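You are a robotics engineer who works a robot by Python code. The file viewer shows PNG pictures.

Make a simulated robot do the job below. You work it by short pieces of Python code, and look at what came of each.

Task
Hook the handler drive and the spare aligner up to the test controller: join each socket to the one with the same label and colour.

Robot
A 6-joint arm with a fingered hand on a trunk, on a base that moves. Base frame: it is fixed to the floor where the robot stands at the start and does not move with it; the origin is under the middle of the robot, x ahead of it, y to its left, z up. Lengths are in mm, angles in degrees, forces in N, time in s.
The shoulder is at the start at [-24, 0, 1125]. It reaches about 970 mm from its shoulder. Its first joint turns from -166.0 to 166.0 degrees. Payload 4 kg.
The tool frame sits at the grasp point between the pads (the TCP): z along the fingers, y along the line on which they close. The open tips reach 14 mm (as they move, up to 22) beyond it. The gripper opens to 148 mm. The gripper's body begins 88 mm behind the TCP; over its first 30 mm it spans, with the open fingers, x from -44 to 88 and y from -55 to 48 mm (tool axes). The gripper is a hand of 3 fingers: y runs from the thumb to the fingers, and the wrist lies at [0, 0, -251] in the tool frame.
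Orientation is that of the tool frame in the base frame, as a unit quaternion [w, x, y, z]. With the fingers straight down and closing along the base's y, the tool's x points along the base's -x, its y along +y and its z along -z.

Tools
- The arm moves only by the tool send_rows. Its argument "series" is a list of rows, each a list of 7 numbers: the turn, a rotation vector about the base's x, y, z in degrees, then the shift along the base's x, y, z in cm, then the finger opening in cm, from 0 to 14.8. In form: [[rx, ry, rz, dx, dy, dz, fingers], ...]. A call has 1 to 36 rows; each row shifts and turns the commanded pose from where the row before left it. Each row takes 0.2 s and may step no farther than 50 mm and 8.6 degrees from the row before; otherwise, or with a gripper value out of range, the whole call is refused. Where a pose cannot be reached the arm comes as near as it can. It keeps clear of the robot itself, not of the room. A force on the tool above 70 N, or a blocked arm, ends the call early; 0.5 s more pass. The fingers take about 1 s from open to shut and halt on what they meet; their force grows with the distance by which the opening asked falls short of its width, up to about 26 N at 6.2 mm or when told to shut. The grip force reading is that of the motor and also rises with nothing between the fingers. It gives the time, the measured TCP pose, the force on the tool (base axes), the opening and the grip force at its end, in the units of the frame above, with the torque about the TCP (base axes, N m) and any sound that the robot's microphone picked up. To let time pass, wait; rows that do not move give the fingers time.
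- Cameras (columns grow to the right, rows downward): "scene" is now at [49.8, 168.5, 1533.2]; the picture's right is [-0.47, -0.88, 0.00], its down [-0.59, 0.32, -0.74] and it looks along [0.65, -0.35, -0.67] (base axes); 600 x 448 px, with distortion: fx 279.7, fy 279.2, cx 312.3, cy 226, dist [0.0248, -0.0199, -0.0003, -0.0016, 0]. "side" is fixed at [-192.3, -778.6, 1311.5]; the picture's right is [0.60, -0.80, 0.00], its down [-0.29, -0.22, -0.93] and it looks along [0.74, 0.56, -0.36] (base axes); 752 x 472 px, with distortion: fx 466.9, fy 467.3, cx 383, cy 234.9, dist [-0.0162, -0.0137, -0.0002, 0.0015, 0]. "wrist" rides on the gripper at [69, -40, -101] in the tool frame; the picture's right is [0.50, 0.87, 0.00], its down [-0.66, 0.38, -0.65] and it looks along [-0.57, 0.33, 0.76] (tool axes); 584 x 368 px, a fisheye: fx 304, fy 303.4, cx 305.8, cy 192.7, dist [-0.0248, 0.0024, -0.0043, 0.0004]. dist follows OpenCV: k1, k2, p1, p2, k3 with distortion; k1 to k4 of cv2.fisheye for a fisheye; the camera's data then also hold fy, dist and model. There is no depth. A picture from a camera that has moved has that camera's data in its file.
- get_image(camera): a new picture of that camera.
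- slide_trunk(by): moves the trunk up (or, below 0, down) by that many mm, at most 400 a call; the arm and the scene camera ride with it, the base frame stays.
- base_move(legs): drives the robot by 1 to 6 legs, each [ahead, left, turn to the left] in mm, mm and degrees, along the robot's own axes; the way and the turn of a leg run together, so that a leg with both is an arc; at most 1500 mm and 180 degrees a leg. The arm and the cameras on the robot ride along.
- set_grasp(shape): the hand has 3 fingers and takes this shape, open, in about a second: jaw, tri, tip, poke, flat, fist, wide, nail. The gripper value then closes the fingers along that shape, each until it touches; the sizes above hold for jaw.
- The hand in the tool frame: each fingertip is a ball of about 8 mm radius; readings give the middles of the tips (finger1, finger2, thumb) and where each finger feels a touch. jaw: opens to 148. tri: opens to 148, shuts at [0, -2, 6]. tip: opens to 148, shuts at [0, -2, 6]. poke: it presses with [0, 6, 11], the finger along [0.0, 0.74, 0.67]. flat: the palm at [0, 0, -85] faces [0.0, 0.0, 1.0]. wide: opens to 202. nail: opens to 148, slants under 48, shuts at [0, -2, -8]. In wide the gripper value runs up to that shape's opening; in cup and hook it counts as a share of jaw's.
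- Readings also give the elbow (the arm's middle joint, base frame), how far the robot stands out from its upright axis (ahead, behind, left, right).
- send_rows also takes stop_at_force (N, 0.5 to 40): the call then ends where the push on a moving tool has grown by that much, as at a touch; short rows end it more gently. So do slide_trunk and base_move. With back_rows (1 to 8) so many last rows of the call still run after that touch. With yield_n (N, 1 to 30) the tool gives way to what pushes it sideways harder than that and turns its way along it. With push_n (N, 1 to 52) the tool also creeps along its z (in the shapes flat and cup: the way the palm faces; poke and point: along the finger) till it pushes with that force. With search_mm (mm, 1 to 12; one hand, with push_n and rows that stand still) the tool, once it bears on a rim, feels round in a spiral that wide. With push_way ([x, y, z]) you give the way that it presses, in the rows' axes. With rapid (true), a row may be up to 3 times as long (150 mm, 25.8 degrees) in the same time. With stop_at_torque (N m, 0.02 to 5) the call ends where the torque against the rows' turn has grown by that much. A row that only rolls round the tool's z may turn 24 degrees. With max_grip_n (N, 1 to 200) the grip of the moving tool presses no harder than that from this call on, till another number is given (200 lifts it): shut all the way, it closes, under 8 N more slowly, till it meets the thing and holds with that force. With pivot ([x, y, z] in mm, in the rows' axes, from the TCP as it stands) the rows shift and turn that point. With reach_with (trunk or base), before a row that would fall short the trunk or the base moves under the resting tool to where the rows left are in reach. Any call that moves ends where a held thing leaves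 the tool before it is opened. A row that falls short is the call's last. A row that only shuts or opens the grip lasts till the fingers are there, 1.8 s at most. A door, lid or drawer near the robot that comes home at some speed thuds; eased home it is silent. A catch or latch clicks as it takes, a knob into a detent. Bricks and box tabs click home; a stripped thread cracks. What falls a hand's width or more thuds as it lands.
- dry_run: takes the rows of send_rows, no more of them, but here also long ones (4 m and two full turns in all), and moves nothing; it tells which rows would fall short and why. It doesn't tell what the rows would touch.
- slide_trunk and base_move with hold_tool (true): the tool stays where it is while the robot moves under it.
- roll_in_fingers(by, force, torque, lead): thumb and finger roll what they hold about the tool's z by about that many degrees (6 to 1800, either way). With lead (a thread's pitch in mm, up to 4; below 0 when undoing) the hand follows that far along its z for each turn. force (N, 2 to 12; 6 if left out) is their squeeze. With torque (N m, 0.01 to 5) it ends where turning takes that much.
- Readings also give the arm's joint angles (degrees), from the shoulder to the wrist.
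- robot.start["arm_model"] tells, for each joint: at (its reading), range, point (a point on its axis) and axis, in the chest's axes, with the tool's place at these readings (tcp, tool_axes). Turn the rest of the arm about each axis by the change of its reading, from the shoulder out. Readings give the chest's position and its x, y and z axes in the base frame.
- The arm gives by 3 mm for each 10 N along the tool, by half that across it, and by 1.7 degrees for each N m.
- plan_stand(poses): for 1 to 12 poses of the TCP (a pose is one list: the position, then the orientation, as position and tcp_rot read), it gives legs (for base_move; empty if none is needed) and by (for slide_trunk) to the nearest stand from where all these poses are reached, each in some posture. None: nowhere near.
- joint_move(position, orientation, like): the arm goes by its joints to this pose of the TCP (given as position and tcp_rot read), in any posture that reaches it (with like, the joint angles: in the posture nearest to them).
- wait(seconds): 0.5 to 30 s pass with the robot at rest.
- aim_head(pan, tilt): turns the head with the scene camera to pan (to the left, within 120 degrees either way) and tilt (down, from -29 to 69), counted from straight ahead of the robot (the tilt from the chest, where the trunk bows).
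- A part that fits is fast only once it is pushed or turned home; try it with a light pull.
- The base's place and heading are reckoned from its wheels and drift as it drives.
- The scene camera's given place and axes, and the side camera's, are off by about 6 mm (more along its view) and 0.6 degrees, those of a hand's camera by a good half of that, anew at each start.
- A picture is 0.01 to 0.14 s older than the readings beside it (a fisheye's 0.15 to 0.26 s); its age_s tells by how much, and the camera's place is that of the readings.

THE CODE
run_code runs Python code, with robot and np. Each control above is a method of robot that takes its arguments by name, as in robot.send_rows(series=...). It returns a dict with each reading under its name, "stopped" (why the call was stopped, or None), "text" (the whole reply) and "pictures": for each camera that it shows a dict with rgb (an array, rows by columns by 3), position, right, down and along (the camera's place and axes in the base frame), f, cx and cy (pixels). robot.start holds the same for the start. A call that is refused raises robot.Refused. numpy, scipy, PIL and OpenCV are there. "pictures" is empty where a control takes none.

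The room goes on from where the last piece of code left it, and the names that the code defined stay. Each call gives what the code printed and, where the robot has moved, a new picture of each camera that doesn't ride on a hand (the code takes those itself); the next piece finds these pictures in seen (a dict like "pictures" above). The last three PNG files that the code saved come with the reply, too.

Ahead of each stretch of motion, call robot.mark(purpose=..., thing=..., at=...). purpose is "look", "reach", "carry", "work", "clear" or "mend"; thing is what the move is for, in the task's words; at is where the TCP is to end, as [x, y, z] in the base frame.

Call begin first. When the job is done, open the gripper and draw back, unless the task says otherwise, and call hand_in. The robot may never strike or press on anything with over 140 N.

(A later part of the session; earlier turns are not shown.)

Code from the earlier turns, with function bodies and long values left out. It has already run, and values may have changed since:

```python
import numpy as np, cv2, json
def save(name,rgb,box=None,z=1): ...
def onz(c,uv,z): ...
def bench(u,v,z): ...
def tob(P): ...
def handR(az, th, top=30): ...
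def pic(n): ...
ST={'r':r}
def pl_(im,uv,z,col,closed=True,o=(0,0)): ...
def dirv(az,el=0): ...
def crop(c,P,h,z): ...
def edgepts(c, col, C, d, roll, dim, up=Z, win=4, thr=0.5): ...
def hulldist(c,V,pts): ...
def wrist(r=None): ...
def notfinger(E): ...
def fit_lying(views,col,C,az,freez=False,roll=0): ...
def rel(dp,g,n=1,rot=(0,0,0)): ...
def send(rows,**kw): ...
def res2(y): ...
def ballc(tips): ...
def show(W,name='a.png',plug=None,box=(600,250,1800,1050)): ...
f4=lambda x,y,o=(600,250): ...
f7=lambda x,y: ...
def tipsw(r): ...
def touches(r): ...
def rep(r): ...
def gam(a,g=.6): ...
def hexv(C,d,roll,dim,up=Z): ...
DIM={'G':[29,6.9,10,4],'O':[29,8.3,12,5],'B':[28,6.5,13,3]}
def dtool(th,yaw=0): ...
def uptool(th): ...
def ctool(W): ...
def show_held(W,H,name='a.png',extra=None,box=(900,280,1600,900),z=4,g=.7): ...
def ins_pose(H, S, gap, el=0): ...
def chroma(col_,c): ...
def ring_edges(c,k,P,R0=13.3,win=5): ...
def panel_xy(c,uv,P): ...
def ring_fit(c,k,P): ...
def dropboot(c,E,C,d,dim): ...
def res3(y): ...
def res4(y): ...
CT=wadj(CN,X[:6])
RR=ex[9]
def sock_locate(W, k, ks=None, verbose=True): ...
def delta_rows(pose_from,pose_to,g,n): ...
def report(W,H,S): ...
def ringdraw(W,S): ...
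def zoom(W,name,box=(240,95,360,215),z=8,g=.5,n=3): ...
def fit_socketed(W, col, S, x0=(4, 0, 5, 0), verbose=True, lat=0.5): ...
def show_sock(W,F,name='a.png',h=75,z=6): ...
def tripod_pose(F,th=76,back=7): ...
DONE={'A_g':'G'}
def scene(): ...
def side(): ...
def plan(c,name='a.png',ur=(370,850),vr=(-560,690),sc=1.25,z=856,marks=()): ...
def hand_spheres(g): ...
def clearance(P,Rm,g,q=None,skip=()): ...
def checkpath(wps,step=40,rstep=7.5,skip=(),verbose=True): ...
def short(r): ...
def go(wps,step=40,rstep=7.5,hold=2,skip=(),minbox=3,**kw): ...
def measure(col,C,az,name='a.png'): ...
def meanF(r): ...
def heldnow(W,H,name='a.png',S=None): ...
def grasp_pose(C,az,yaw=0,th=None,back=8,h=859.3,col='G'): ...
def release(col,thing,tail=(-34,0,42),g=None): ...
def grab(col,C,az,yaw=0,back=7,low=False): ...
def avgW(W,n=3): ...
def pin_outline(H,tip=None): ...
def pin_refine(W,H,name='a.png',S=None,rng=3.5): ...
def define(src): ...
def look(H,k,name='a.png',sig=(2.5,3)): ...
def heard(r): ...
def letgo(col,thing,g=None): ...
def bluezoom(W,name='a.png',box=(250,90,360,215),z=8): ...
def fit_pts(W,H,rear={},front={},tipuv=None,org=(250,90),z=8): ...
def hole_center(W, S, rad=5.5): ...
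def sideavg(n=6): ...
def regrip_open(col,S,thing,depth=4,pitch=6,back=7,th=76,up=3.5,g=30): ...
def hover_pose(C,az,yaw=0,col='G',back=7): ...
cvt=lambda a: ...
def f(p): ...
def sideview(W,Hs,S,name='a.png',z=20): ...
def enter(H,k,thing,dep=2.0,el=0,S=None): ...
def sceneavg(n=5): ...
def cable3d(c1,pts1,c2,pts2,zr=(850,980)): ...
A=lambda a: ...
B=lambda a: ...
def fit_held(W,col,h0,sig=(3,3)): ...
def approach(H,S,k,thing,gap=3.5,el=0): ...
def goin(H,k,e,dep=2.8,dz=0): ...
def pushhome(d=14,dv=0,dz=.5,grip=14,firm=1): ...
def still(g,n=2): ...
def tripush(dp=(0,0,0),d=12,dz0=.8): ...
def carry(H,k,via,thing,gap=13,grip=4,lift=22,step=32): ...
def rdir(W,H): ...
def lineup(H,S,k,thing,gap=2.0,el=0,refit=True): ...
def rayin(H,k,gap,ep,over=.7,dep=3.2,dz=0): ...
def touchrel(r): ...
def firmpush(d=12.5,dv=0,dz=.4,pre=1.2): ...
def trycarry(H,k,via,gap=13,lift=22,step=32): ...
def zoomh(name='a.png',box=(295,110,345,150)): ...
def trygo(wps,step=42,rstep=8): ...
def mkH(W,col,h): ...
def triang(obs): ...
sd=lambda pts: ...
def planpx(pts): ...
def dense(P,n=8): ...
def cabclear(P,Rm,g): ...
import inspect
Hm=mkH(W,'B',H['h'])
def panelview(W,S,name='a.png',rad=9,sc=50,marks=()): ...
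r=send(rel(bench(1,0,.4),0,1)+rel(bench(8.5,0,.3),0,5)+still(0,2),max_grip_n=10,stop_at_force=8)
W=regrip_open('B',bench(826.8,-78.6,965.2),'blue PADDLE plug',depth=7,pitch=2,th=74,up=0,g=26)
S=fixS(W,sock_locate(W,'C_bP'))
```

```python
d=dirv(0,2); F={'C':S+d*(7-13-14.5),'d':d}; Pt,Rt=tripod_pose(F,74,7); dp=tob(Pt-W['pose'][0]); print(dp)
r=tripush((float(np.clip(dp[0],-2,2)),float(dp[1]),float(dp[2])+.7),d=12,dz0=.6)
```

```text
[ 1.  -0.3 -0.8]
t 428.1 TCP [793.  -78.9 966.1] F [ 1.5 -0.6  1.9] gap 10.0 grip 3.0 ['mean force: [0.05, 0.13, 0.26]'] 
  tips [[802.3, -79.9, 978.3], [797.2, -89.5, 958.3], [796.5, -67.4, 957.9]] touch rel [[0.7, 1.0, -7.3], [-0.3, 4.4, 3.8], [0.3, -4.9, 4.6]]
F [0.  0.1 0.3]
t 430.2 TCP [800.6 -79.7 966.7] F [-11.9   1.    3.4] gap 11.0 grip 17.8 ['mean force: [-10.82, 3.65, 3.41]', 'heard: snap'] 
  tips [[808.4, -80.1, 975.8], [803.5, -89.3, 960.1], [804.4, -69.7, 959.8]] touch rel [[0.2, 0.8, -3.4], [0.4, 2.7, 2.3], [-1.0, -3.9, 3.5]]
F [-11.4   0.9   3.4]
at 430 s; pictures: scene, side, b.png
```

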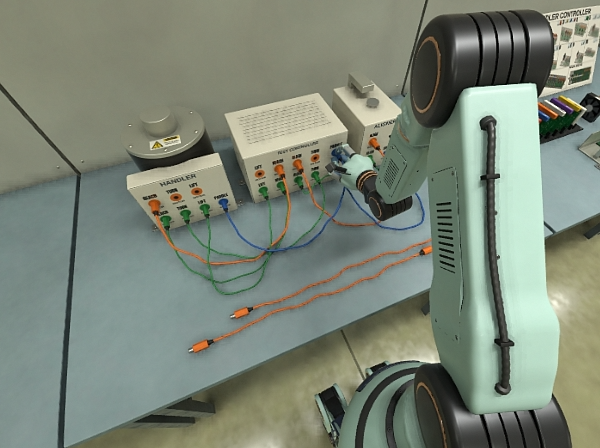

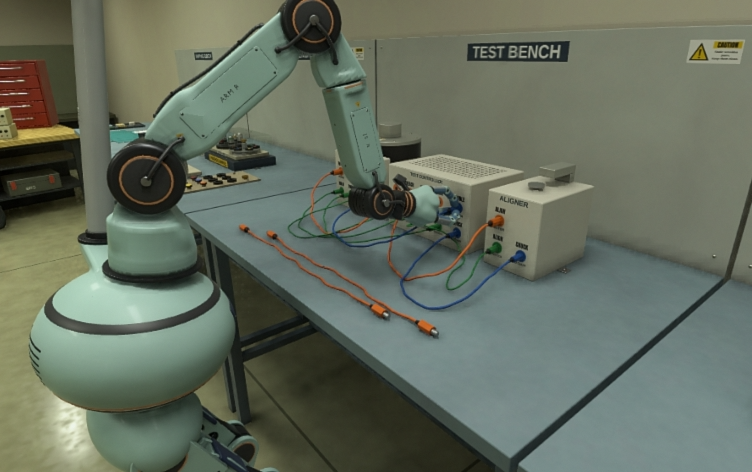

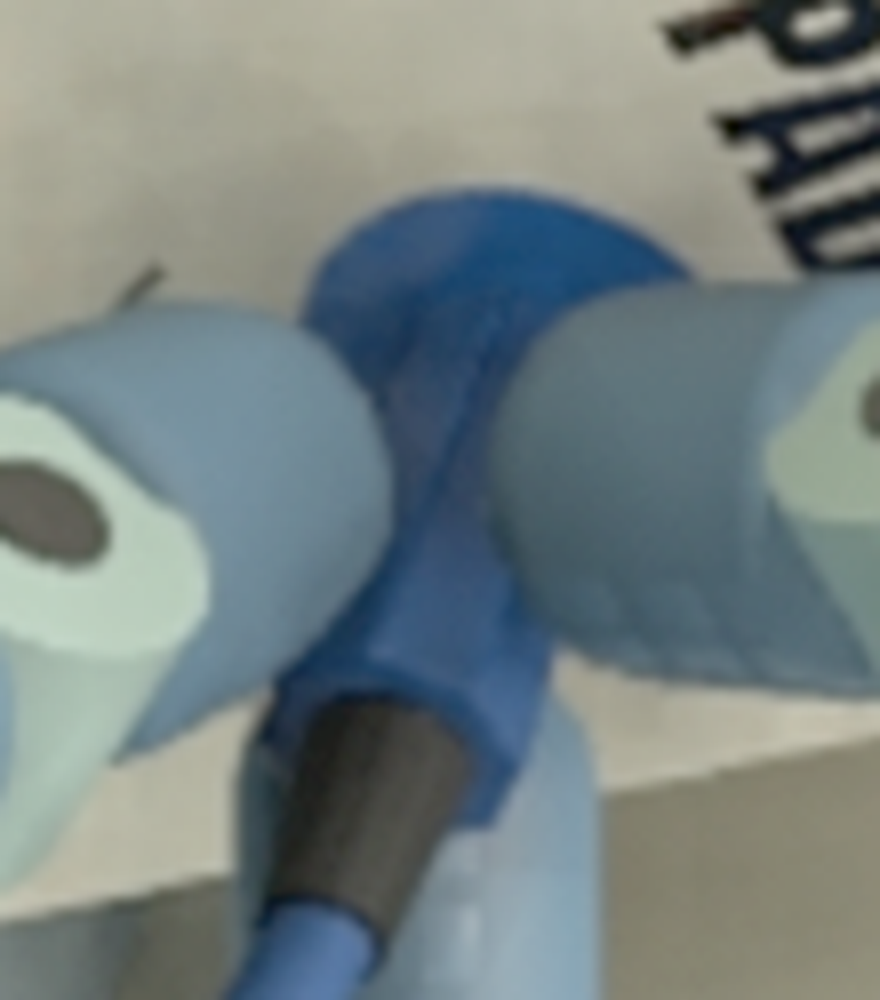

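```python
DONE['C_bP']='B'
cs=sideavg(); cn=sceneavg()
plan(cs,'a.png',ur=(400,640),vr=(-380,0),sc=3,z=856)
plan(cn,'b.png',ur=(380,850),vr=(-400,520),sc=1.25,z=856)
L={}
for nm,P,az,views in [('O3R',(513,-290),-90,[cs]),('O4R',(484,-190),-90,[cs]),('O3L',(513,305),90,[cn]),('O4L',(476,403),90,[cn])]:
    p,res,n=fit_lying(views,'O',bench(P[0],P[1],858.8),az); print(nm,tob(p[:3]),p[3].round(1),res.round(2),n); L[nm]=p
```

```text
O3R [ 511.9 -301.   858.8] -90.8 0.25 [27]
O4R [ 491.2 -187.6  858.8] -137.8 0.81 [18]
O3L [513.3 303.8 858.8] 89.0 0.28 [29]
O4L [476.7 403.3 858.8] 92.3 0.32 [32]
at 430 s; pictures: a.png, b.png
```

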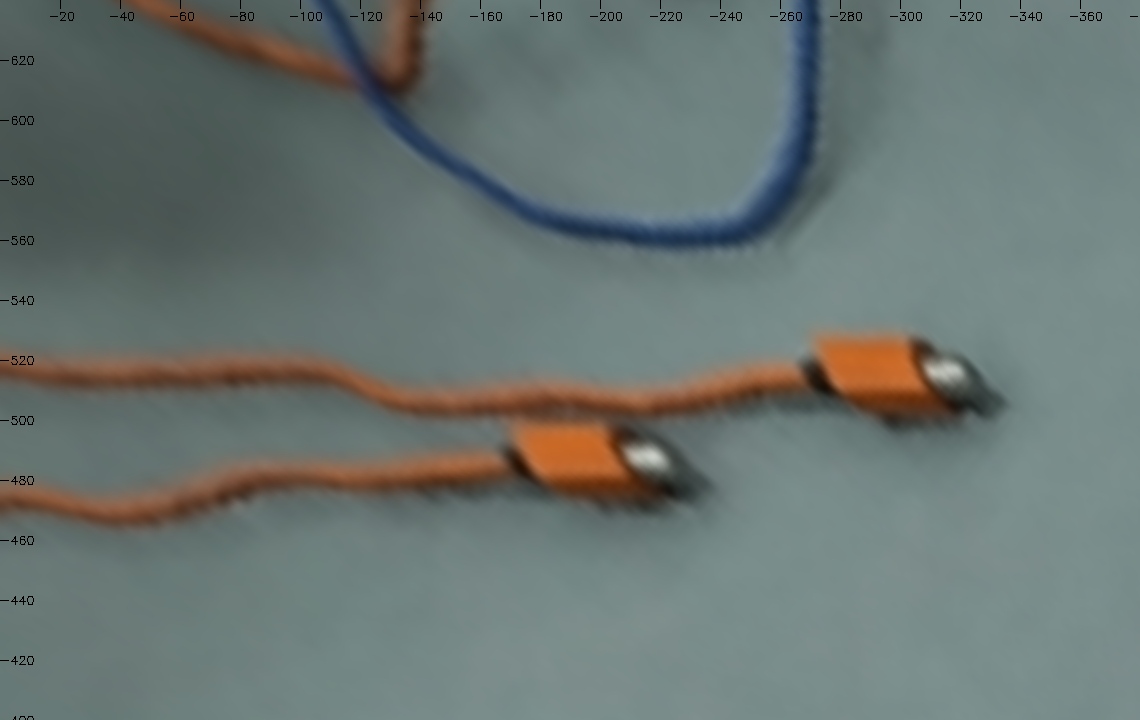

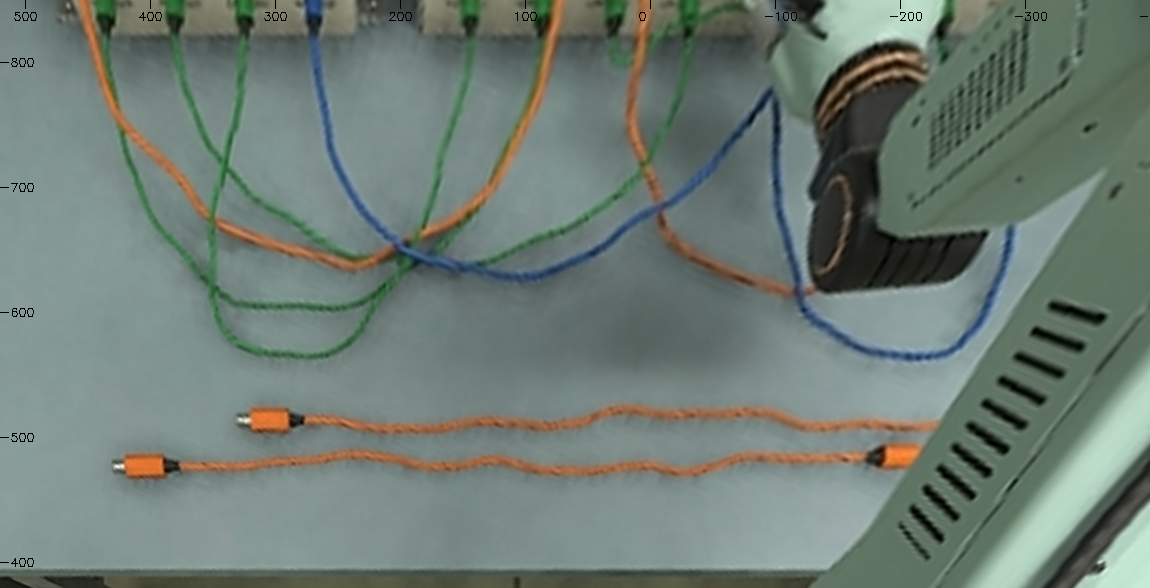

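```python
C=L['O3R'][:3]; az=-90.8
ph,Rh=hover_pose(C,az,0,'O',back=7.5)
letgo('B','blue PADDLE plug',g=30)
wps=[(bench(745,-82,992),handR(-3,66),32),(bench(635,-175,990),handR(-45,57),32),(bench(540,-255,925),handR(-82,55),32),(ph,Rh,32)]
assert trygo(wps)
robot.mark(purpose='reach',thing='orange TURN lead, controller plug',at=[float(a) for a in grasp_pose(C,az,0,col='O',back=7.5)[0]])
r=go(wps,step=42,rstep=8)
C2,az2=measure('O',C,az); az2=(az2+180)%360-180
footprint(ST['W'],'O',C2,az2,0,g=32,name='b.png',back=7.5)
save('c.png',ST['W']['rgb'],None,2)
```

```text
t 431.5 TCP [783.  -78.5 966.3] F [0.8 0.2 0.1] gap 30.4 grip 0.1 [] 
True every row is in reach
fingertips at the last pose, as now be
14 rows {'box': (40.0, 'row', 0, np.int64(0)), 'table': (14.3, 'row', 13, np.int64(10)), 'plug': (14.7, 'row', 0, np.int64(10), 'C_bP')} J4 -22.0 74.0 J5 -44.0 J6 49.0 67.0 maxstep 10.0
t 434.7 TCP [ 510.8 -273.4  889. ] F [-0.5 -0.8 -0.3] gap 32.6 grip 0.1 ['mean force: [0.07, 0.04, -0.65]'] 
plug [ 512.4 -296.2  858.8] -90.1 moved [ 0.5  4.7 -0. ] n 96 res 0.16
at 435 s; pictures: scene, side, a.png, b.png, c.png
```

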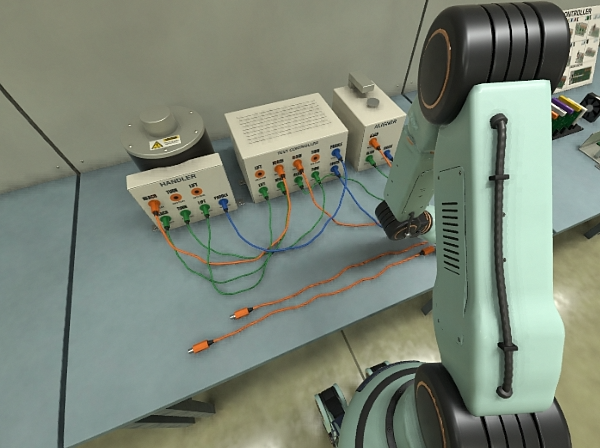

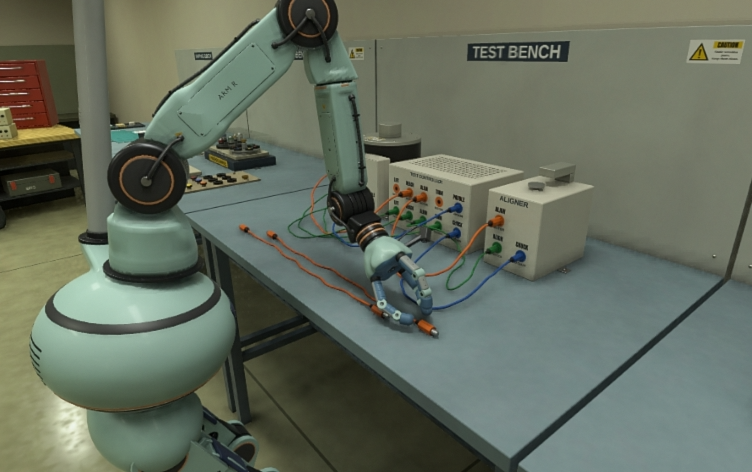

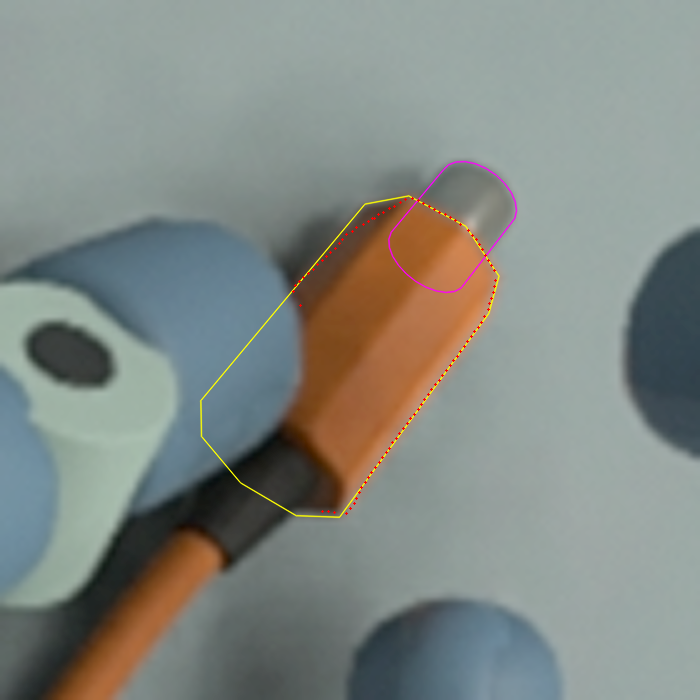

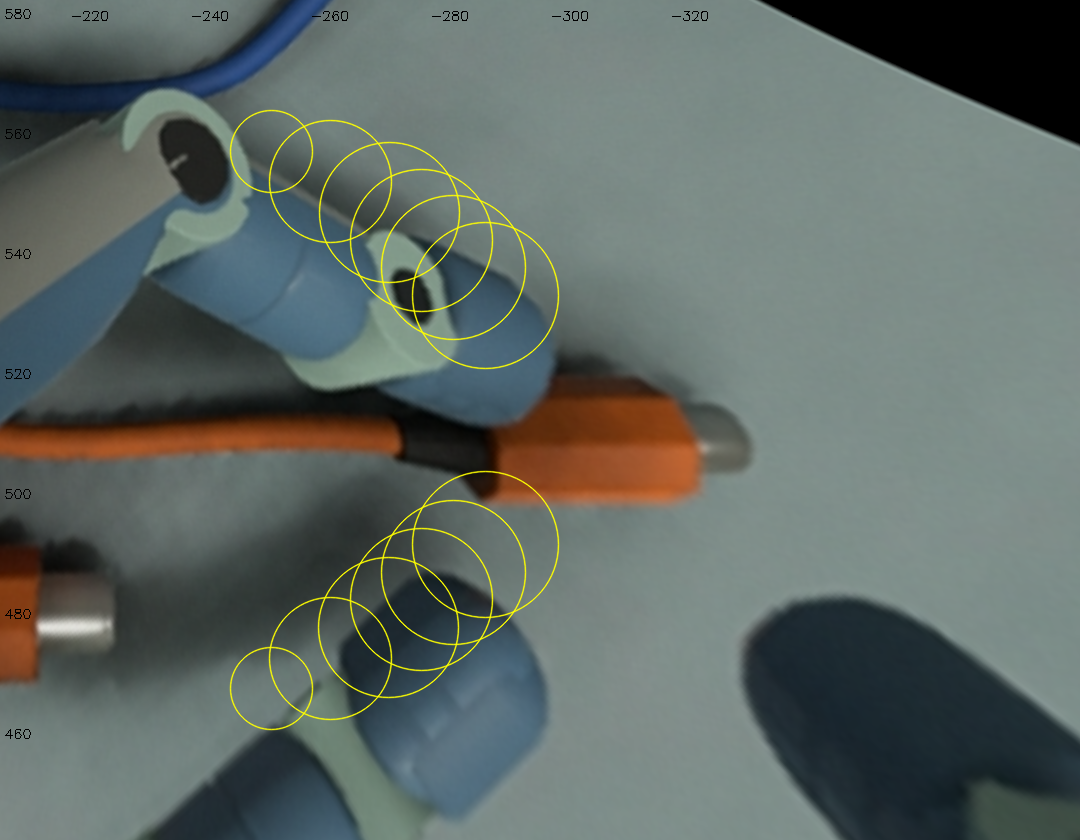

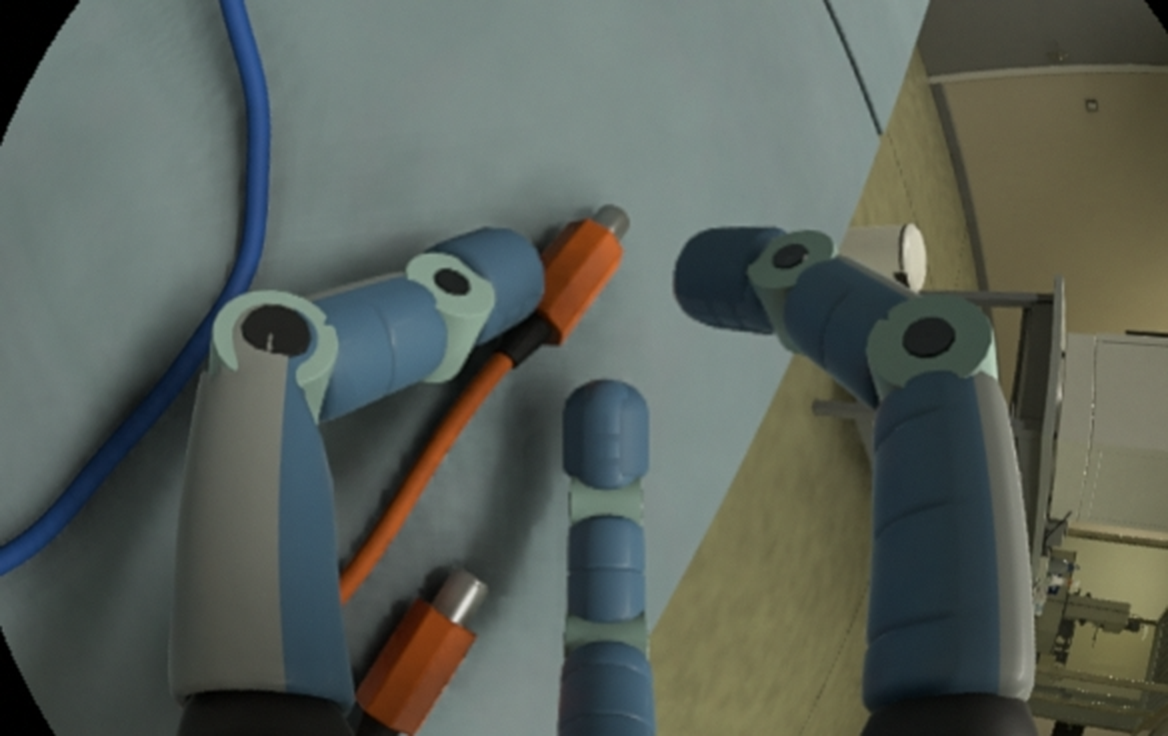

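```python
W=ST['W']; P=onz(W,(415/2,668/2),858.8)[0]; p,res,n=fit_lying([W],'O',P,-90); print(tob(p[:3]),p[3],res,n); L['O4R']=p
pg,Rg=grasp_pose(C2,az2,0,col='O',back=7.5); hs=hand_spheres(32); Cc=hs[:,:3]@Rg.T+pg
ax=np.array([p[:3]+dirv(p[3])*t for t in np.linspace(-15,24,12)]); cl=(np.linalg.norm(Cc[:,None]-ax[None],axis=2)-hs[:,3:4]-9).min(); print('clear of O4R',cl)
assert cl>2
H=grab2('O',C2,az2,32,back=7.5,pre=3.5,th=55,grip=4)
print(H['h'])
```

```text
[ 484.5 -197.7  858.8] -89.17849577162396 0.2819759400752275 [151]
clear of O4R 8.999463294372823
t 436.0 TCP [ 513.9 -288.9  871.5] F [ 1.  -0.8  6.9] gap 32.6 grip 0.0 ['mean force: [1.92, -0.44, 5.34]'] 
  tips [[513.8, -307.9, 888.4], [493.7, -287.6, 858.7], [533.7, -286.8, 859.0]] touch rel [None, [-3.1, 0.6, -8.9], [-1.1, -4.7, -8.7]]
rise 2.8 dz -0.4
t 437.4 TCP [ 514.  -288.3  870.9] F [-0.2 -0.4  0.3] gap 18.4 grip 3.0 ['mean force: [0.02, -0.12, -0.11]'] 
  tips [[513.1, -298.7, 878.4], [498.5, -288.1, 861.5], [529.0, -288.3, 860.9]] touch rel [None, [7.0, -0.6, 0.1], [-8.1, 0.9, -0.8]]
held [ 8.7 -0.1 -0.5 58.4 -0.3  4.9] n 82 res [0.6 0.7 0.6]
[ 8.7 -0.1 -0.5 58.4 -0.3  4.9]
at 437 s; pictures: scene, side, a.png, c.png
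```

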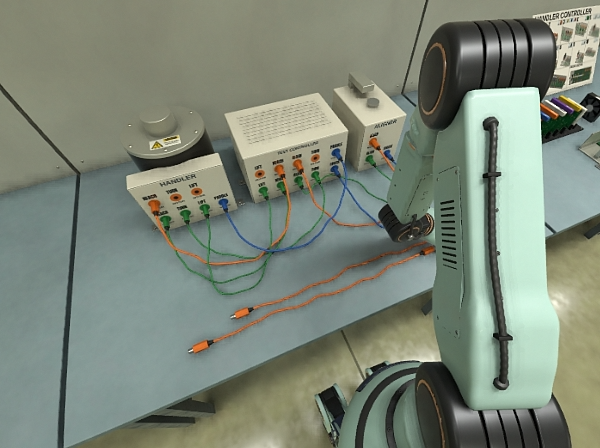

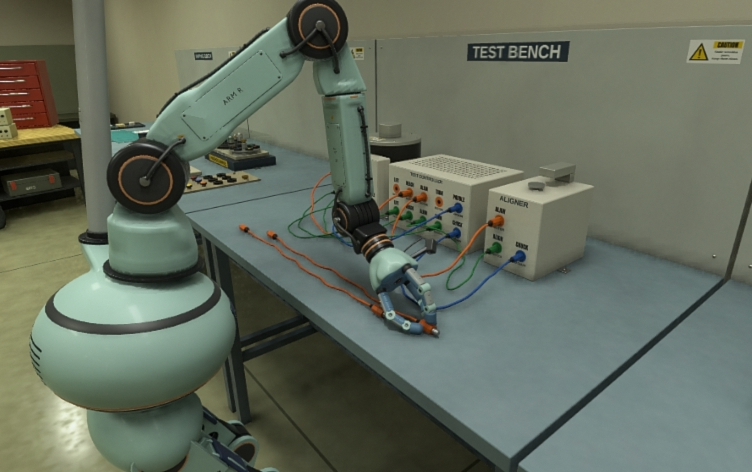

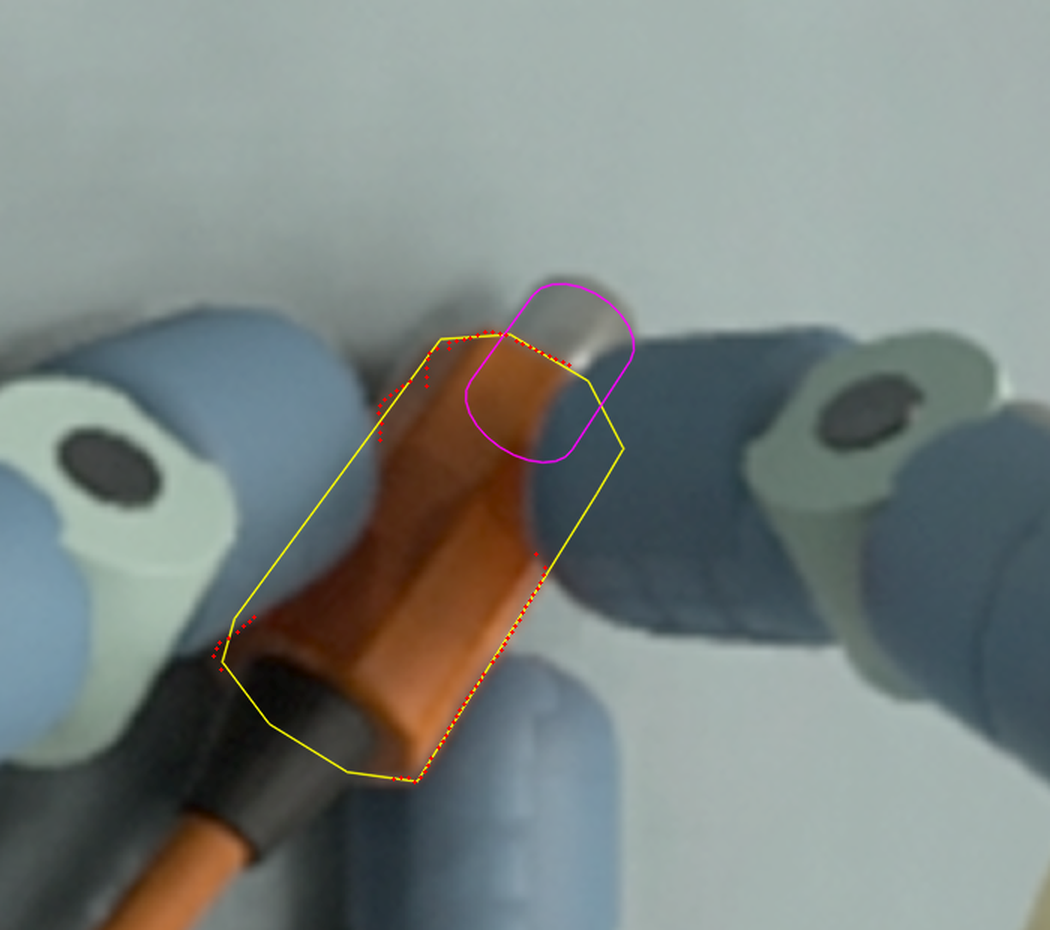

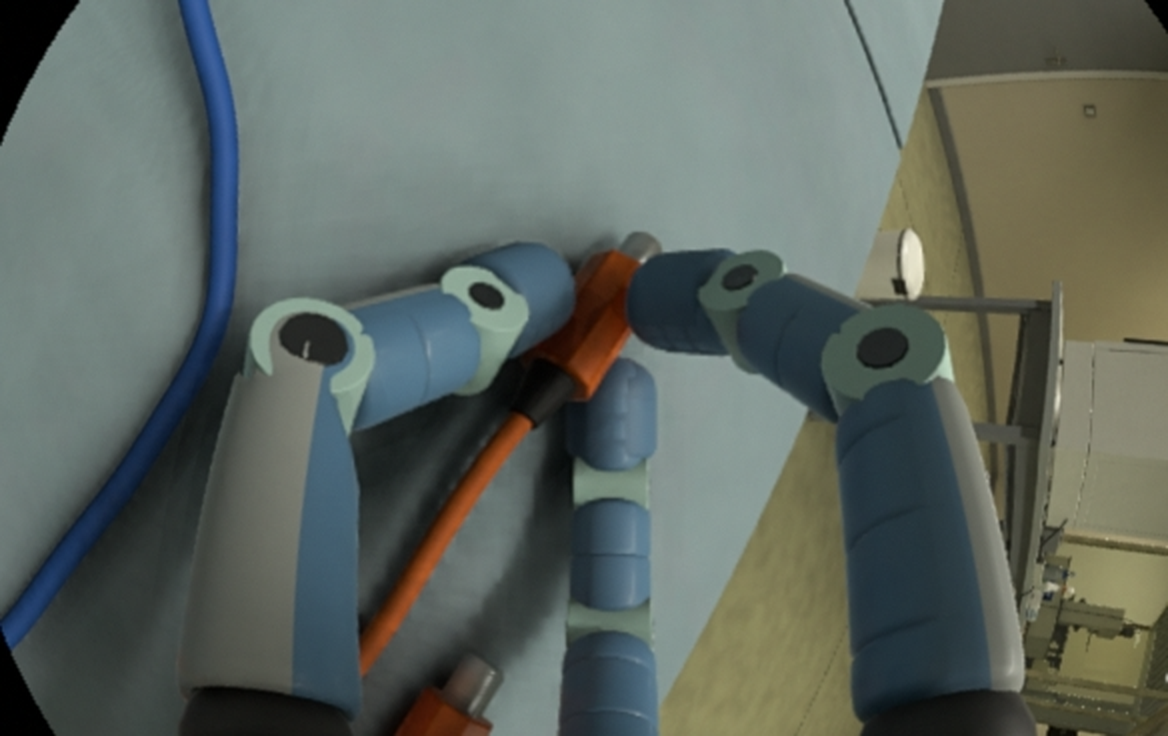

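```python
via=[(bench(565,-238,980),handR(-68,55)),(bench(665,-130,1030),handR(-32,53)),(bench(735,-45,1005),handR(-6,53))]
assert trycarry(H,'C_oT',via,lift=25,step=33)
H,S=carry(H,'C_oT',via,'orange TURN lead, controller plug',gap=13,grip=7,lift=25,step=33)
Hj=fit_joint(ST['W'],fit_held(ST['W'],'O',H['h']*[1,0,1,1,1,0],sig=(2,2)),'a.png',S)
report(ST['W'],Hj,S)
```

```text
16 rows {'box': (27.6, 'row', 15, np.int64(0)), 'table': (21.0, 'row', 0, np.int64(20)), 'plug': (22.4, 'row', 15, np.int64(23), 'C_oA')} J4 -16.0 72.0 J5 -27.0 J6 43.0 68.0 maxstep 11.0
True every row is in reach
fingertips at the last pose, as now bent (base frame): [[762.0, -203.0, 983.0], [749.0, -215.0, 96
16 rows {'box': (27.6, 'row', 15, np.int64(0)), 'table': (21.0, 'row', 0, np.int64(20)), 'plug': (22.4, 'row', 15, np.int64(23), 'C_oA')} J4 -16.0 72.0 J5 -27.0 J6 43.0 68.0 maxstep 11.0
t 441.3 TCP [780.2 -16.2 974.5] F [-0.1 -0.4 -0.6] gap 18.6 grip 3.2 ['mean force: [0.24, 0.21, -0.42]'] 
  tips [[790.5, -15.8, 982.9], [780.5, -31.4, 964.5], [779.9, -2.3, 965.7]] touch rel [None, [0.8, 5.9, -0.6], [-0.4, -5.3, -1.2]]
rings [('C_oA', 26), ('C_gA', 30), ('C_oT', 47)] shift [ 0.1 -0.2  0.8] socket [827.  -15.3 964. ]
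held [ 8.9  0.1 -1.9 51.5 -0.8  1.6] n 68 res [0.4 0.4 0.4]
tip-socket [-12.4  -1.2   2.4] axis [56.9 -0.3  6.9]
pin shift px 1.5 -1.5 score 1.93
tip-socket [-11.6  -1.    3.1] axis [56.9 -0.3  6.9]
held [ 8.9  0.1 -2.  51.3 -0.7  1.5] n 66 res [0.4 0.5 0.3]
joint [ 8.7 -0.6 -3.  46.   2.5  0.1] npin 27 pin res 0.28 body res 0.22
tip-socket [-12.7   0.1   4.7] axis [55.9  3.  12.3]
tip-socket [-12.7   0.1   4.7] axis [55.9  3.  12.3]
at 441 s; pictures: scene, side, c.png, b.png, a.png
```

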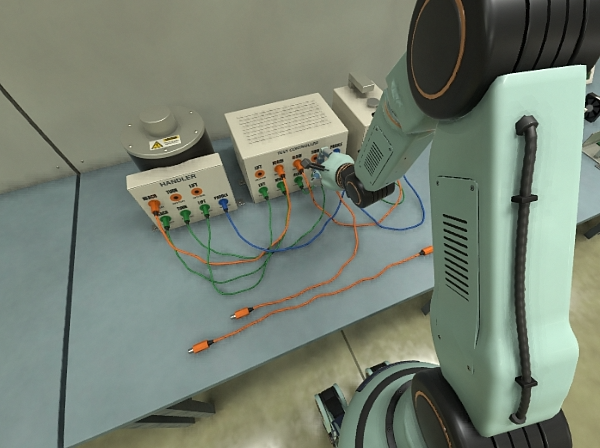

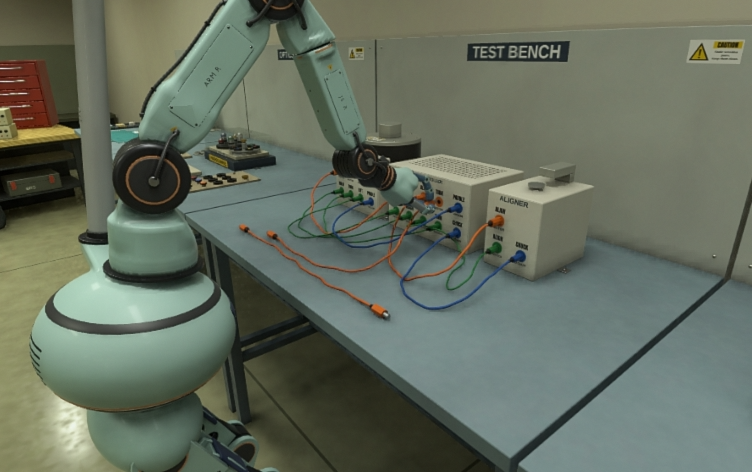

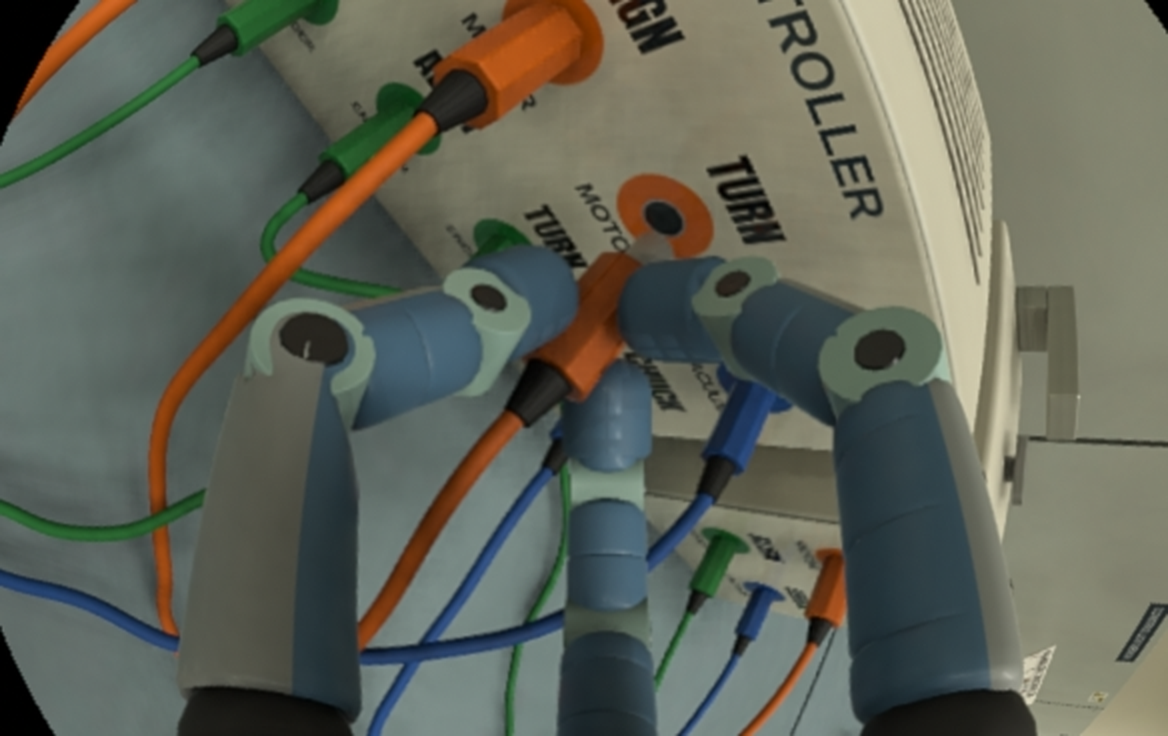

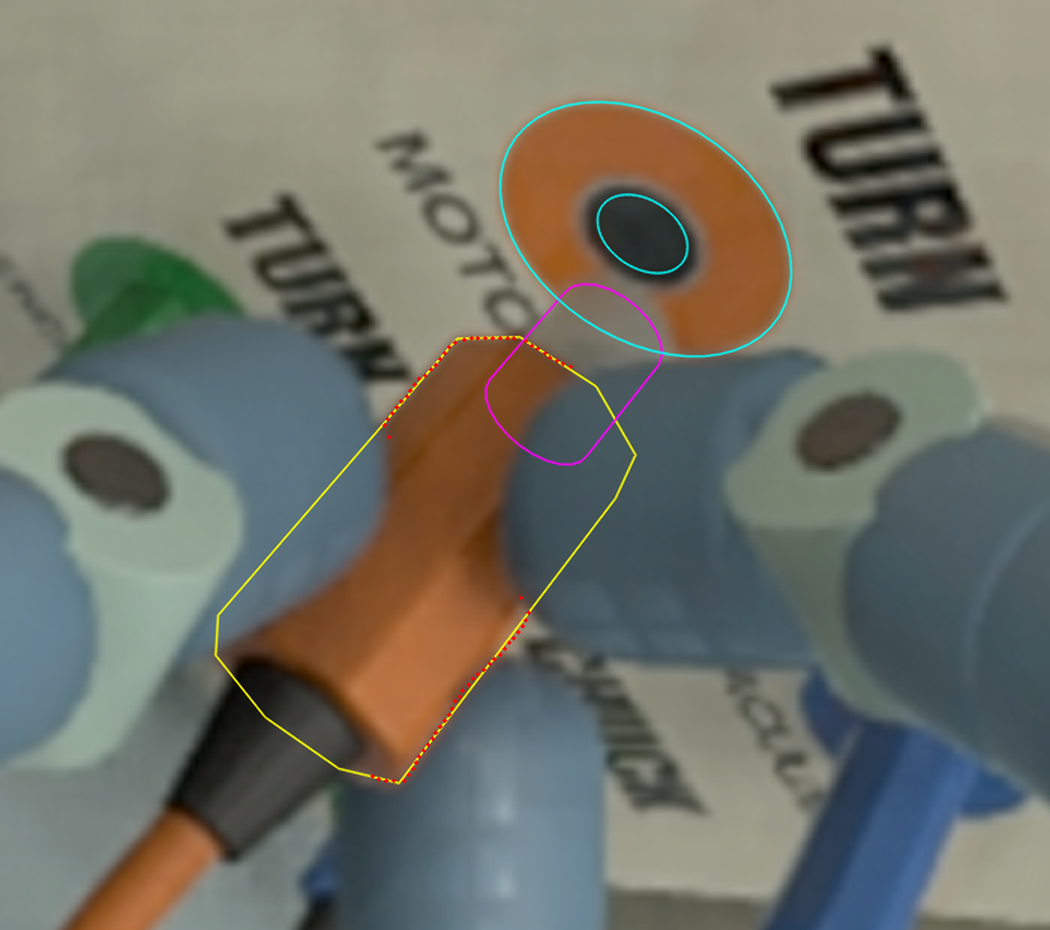

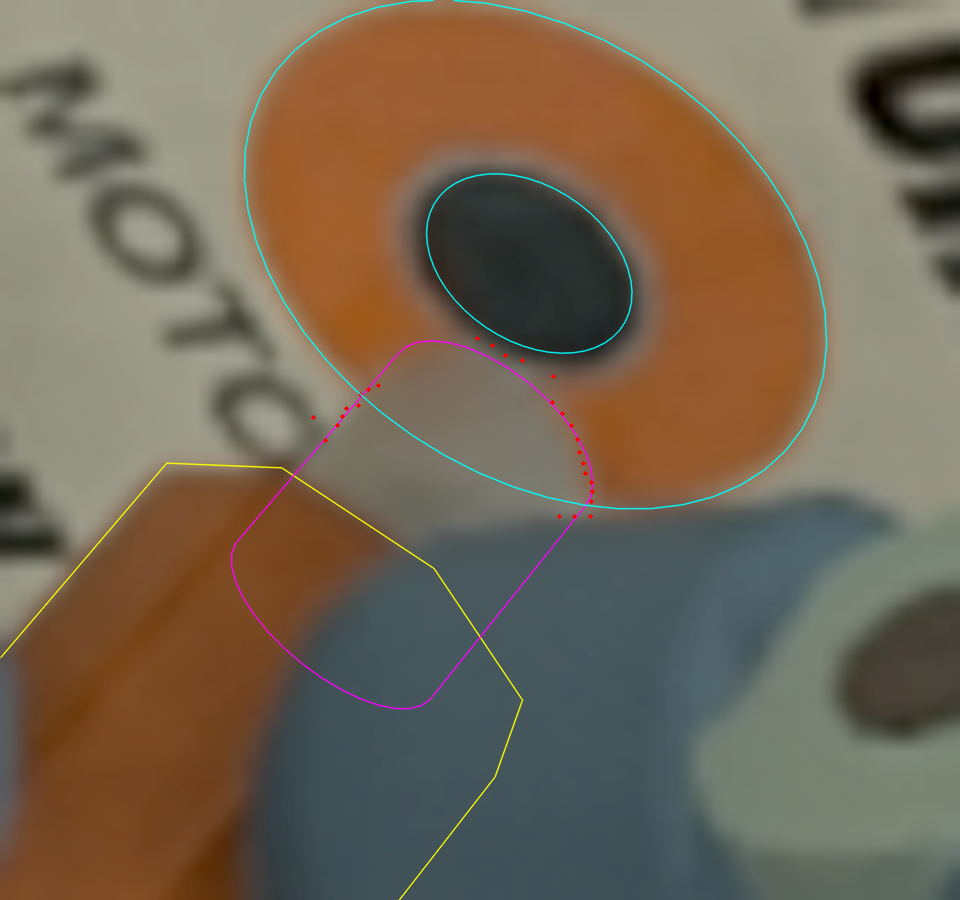

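```python
W=ST['W']; Hb=fit_held(W,'O',H['h']*[1,0,1,1,1,0],sig=(2,2)); sideview(W,[Hb,Hj],S,'a.png',z=20)
```

```text
held [ 8.9  0.1 -2.  51.3 -0.7  1.5] n 66 res [0.4 0.5 0.3]
Traceback (most recent call last):
  File "code279", line 1, in <module>
    W=ST['W']; Hb=fit_held(W,'O',H['h']*[1,0,1,1,1,0],sig=(2,2)); sideview(W,[Hb,Hj],S,'a.png',z=20)
                                                                  ~~~~~~~~^^^^^^^^^^^^^^^^^^^^^^^^^^
  File "code116", line 2, in sideview
    c=sideavg(); uv=proj(c,S)[0].astype(int); o=uv-[28,20]; im=gam(cv2.resize(c['rgb'][o[1]:o[1]+40,o[0]:o[0]+46],None,fx=z,fy=z,interpolation=cv2.INTER_CUBIC),.7)
  File "code103", line 2, in sideavg
    c=side(); c=dict(c); c['rgb']=np.mean([c['rgb']]+[pic('side')['rgb'] for _ in range(n)],0).round().astype(np.uint8); return c
  File "code53", line 9, in side
    o=dict(cs['D']); o['rgb']=np.mean([pic('side')['rgb'] for _ in range(3)],0).astype(np.uint8); return o
           ~~^^^^^
KeyError: 'D'
at 441 s; pictures: none, as the robot has not moved
```

```python
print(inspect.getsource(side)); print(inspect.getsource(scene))
if 'D' not in cs: cs={'D':{k:v for k,v in cs.items()}}
import types,builtins,dis
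used=set()
def names(co):
    out={i.argval for i in dis.get_instructions(co) if i.opname=='LOAD_GLOBAL'}
    for c_ in co.co_consts:
        if isinstance(c_,types.CodeType): out|=names(c_)
    return out
for k_,f_ in list(globals().items()):
    if isinstance(f_,types.FunctionType) and f_.__globals__ is globals(): used|=names(f_.__code__)
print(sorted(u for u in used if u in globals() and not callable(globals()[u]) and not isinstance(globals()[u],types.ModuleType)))
sideview(W,[Hb,Hj],S,'a.png',z=20)
```

```text
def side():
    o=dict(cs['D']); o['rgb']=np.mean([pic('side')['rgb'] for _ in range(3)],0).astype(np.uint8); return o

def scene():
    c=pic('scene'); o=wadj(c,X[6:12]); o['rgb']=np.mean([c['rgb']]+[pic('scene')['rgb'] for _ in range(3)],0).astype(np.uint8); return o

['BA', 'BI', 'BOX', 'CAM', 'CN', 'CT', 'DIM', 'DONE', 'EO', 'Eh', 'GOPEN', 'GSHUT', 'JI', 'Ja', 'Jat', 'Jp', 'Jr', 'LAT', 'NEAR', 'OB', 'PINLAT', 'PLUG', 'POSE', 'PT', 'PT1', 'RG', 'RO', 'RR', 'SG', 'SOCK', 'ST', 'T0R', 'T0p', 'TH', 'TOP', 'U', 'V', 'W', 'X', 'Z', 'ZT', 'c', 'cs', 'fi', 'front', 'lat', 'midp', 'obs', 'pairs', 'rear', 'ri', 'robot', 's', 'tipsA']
at 441 s; pictures: a.png
```

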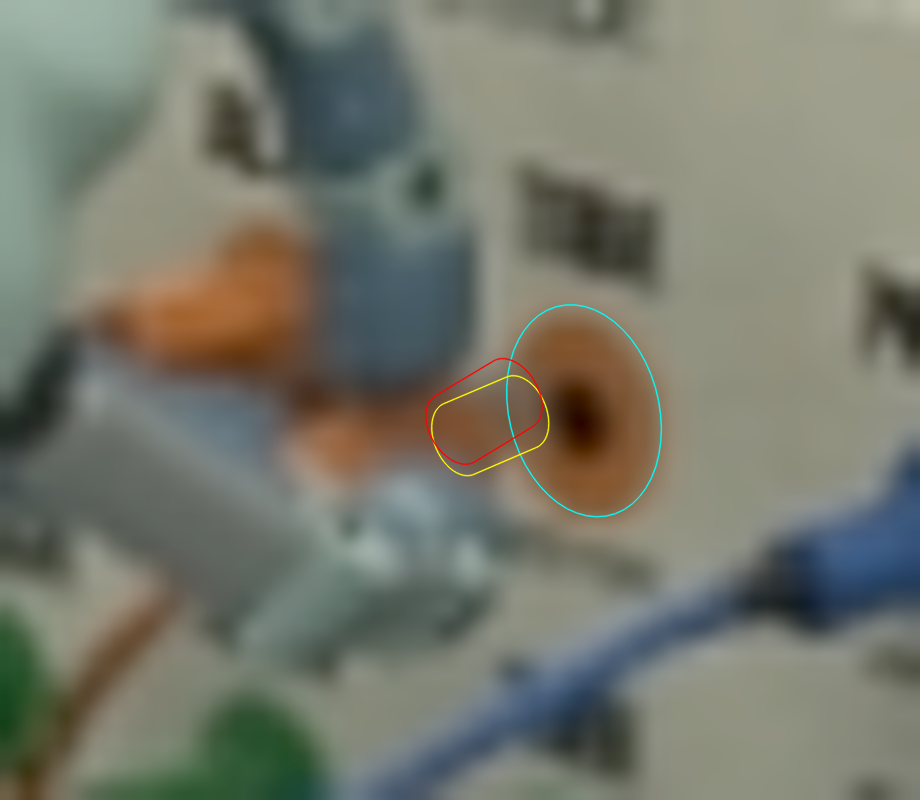

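```python
def blend(Ha,Hb,w=.5):
    # mean of two fits; the tip stays on the view ray of the second (the one fitted to the pin's edges)
    o=dict(Hb); o['h']=Ha['h']*(1-w)+Hb['h']*w; d=Ha['d']*(1-w)+Hb['d']*w; o['d']=d/np.linalg.norm(d); o['C']=Ha['C']*(1-w)+Hb['C']*w
    rr=Hb['tip']-CT['position']; t=np.linalg.norm(Ha['tip']-CT['position'])*(1-w)+np.linalg.norm(rr)*w; o['tip']=CT['position']+rr/np.linalg.norm(rr)*t; o['front']=o['C']+o['d']*DIM[o['col']][0]/2; return o
Hm=blend(Hb,Hj,.5)
H,S,e=approach2(Hm,S,'C_oT','orange TURN lead, controller plug',gap=4,el=1.5)
W=ST['W']; Sh,rh=hole_center(W,S,7); print(tob(Sh-S),rh); panelview(W,S,'c.png',rad=15,sc=30,marks=[(0,0,RR),(0,0,5.3)])
```

```text
t 442.2 TCP [786.9 -12.7 975.5] F [ 0.9  0.7 -0.7] gap 18.5 grip 3.0 ['mean force: [0.34, 0.04, -0.74]'] 
  tips [[799.2, -12.6, 983.3], [785.2, -27.9, 965.7], [786.0, 2.0, 965.1]] touch rel [None, [0.8, 6.9, -0.9], [-0.0, -6.9, 0.5]]
rings [('C_oA', 30), ('C_oT', 34)] shift [-1.   0.8  1. ] socket [825.9 -14.4 964.2]
pin shift px 0.75 -0.75 score 1.49
tip-socket [-5.9  1.3  1.8] axis [57.3 -0.1  1.3]
tip-socket [-5.4  1.4  2.1] axis [57.3 -0.1  1.3]
err [-5.4  1.4  2.1]
[ 0.  -0.   0.6] 4.763451359685914
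at 442 s; pictures: scene, side, a.png, b.png, c.png
```

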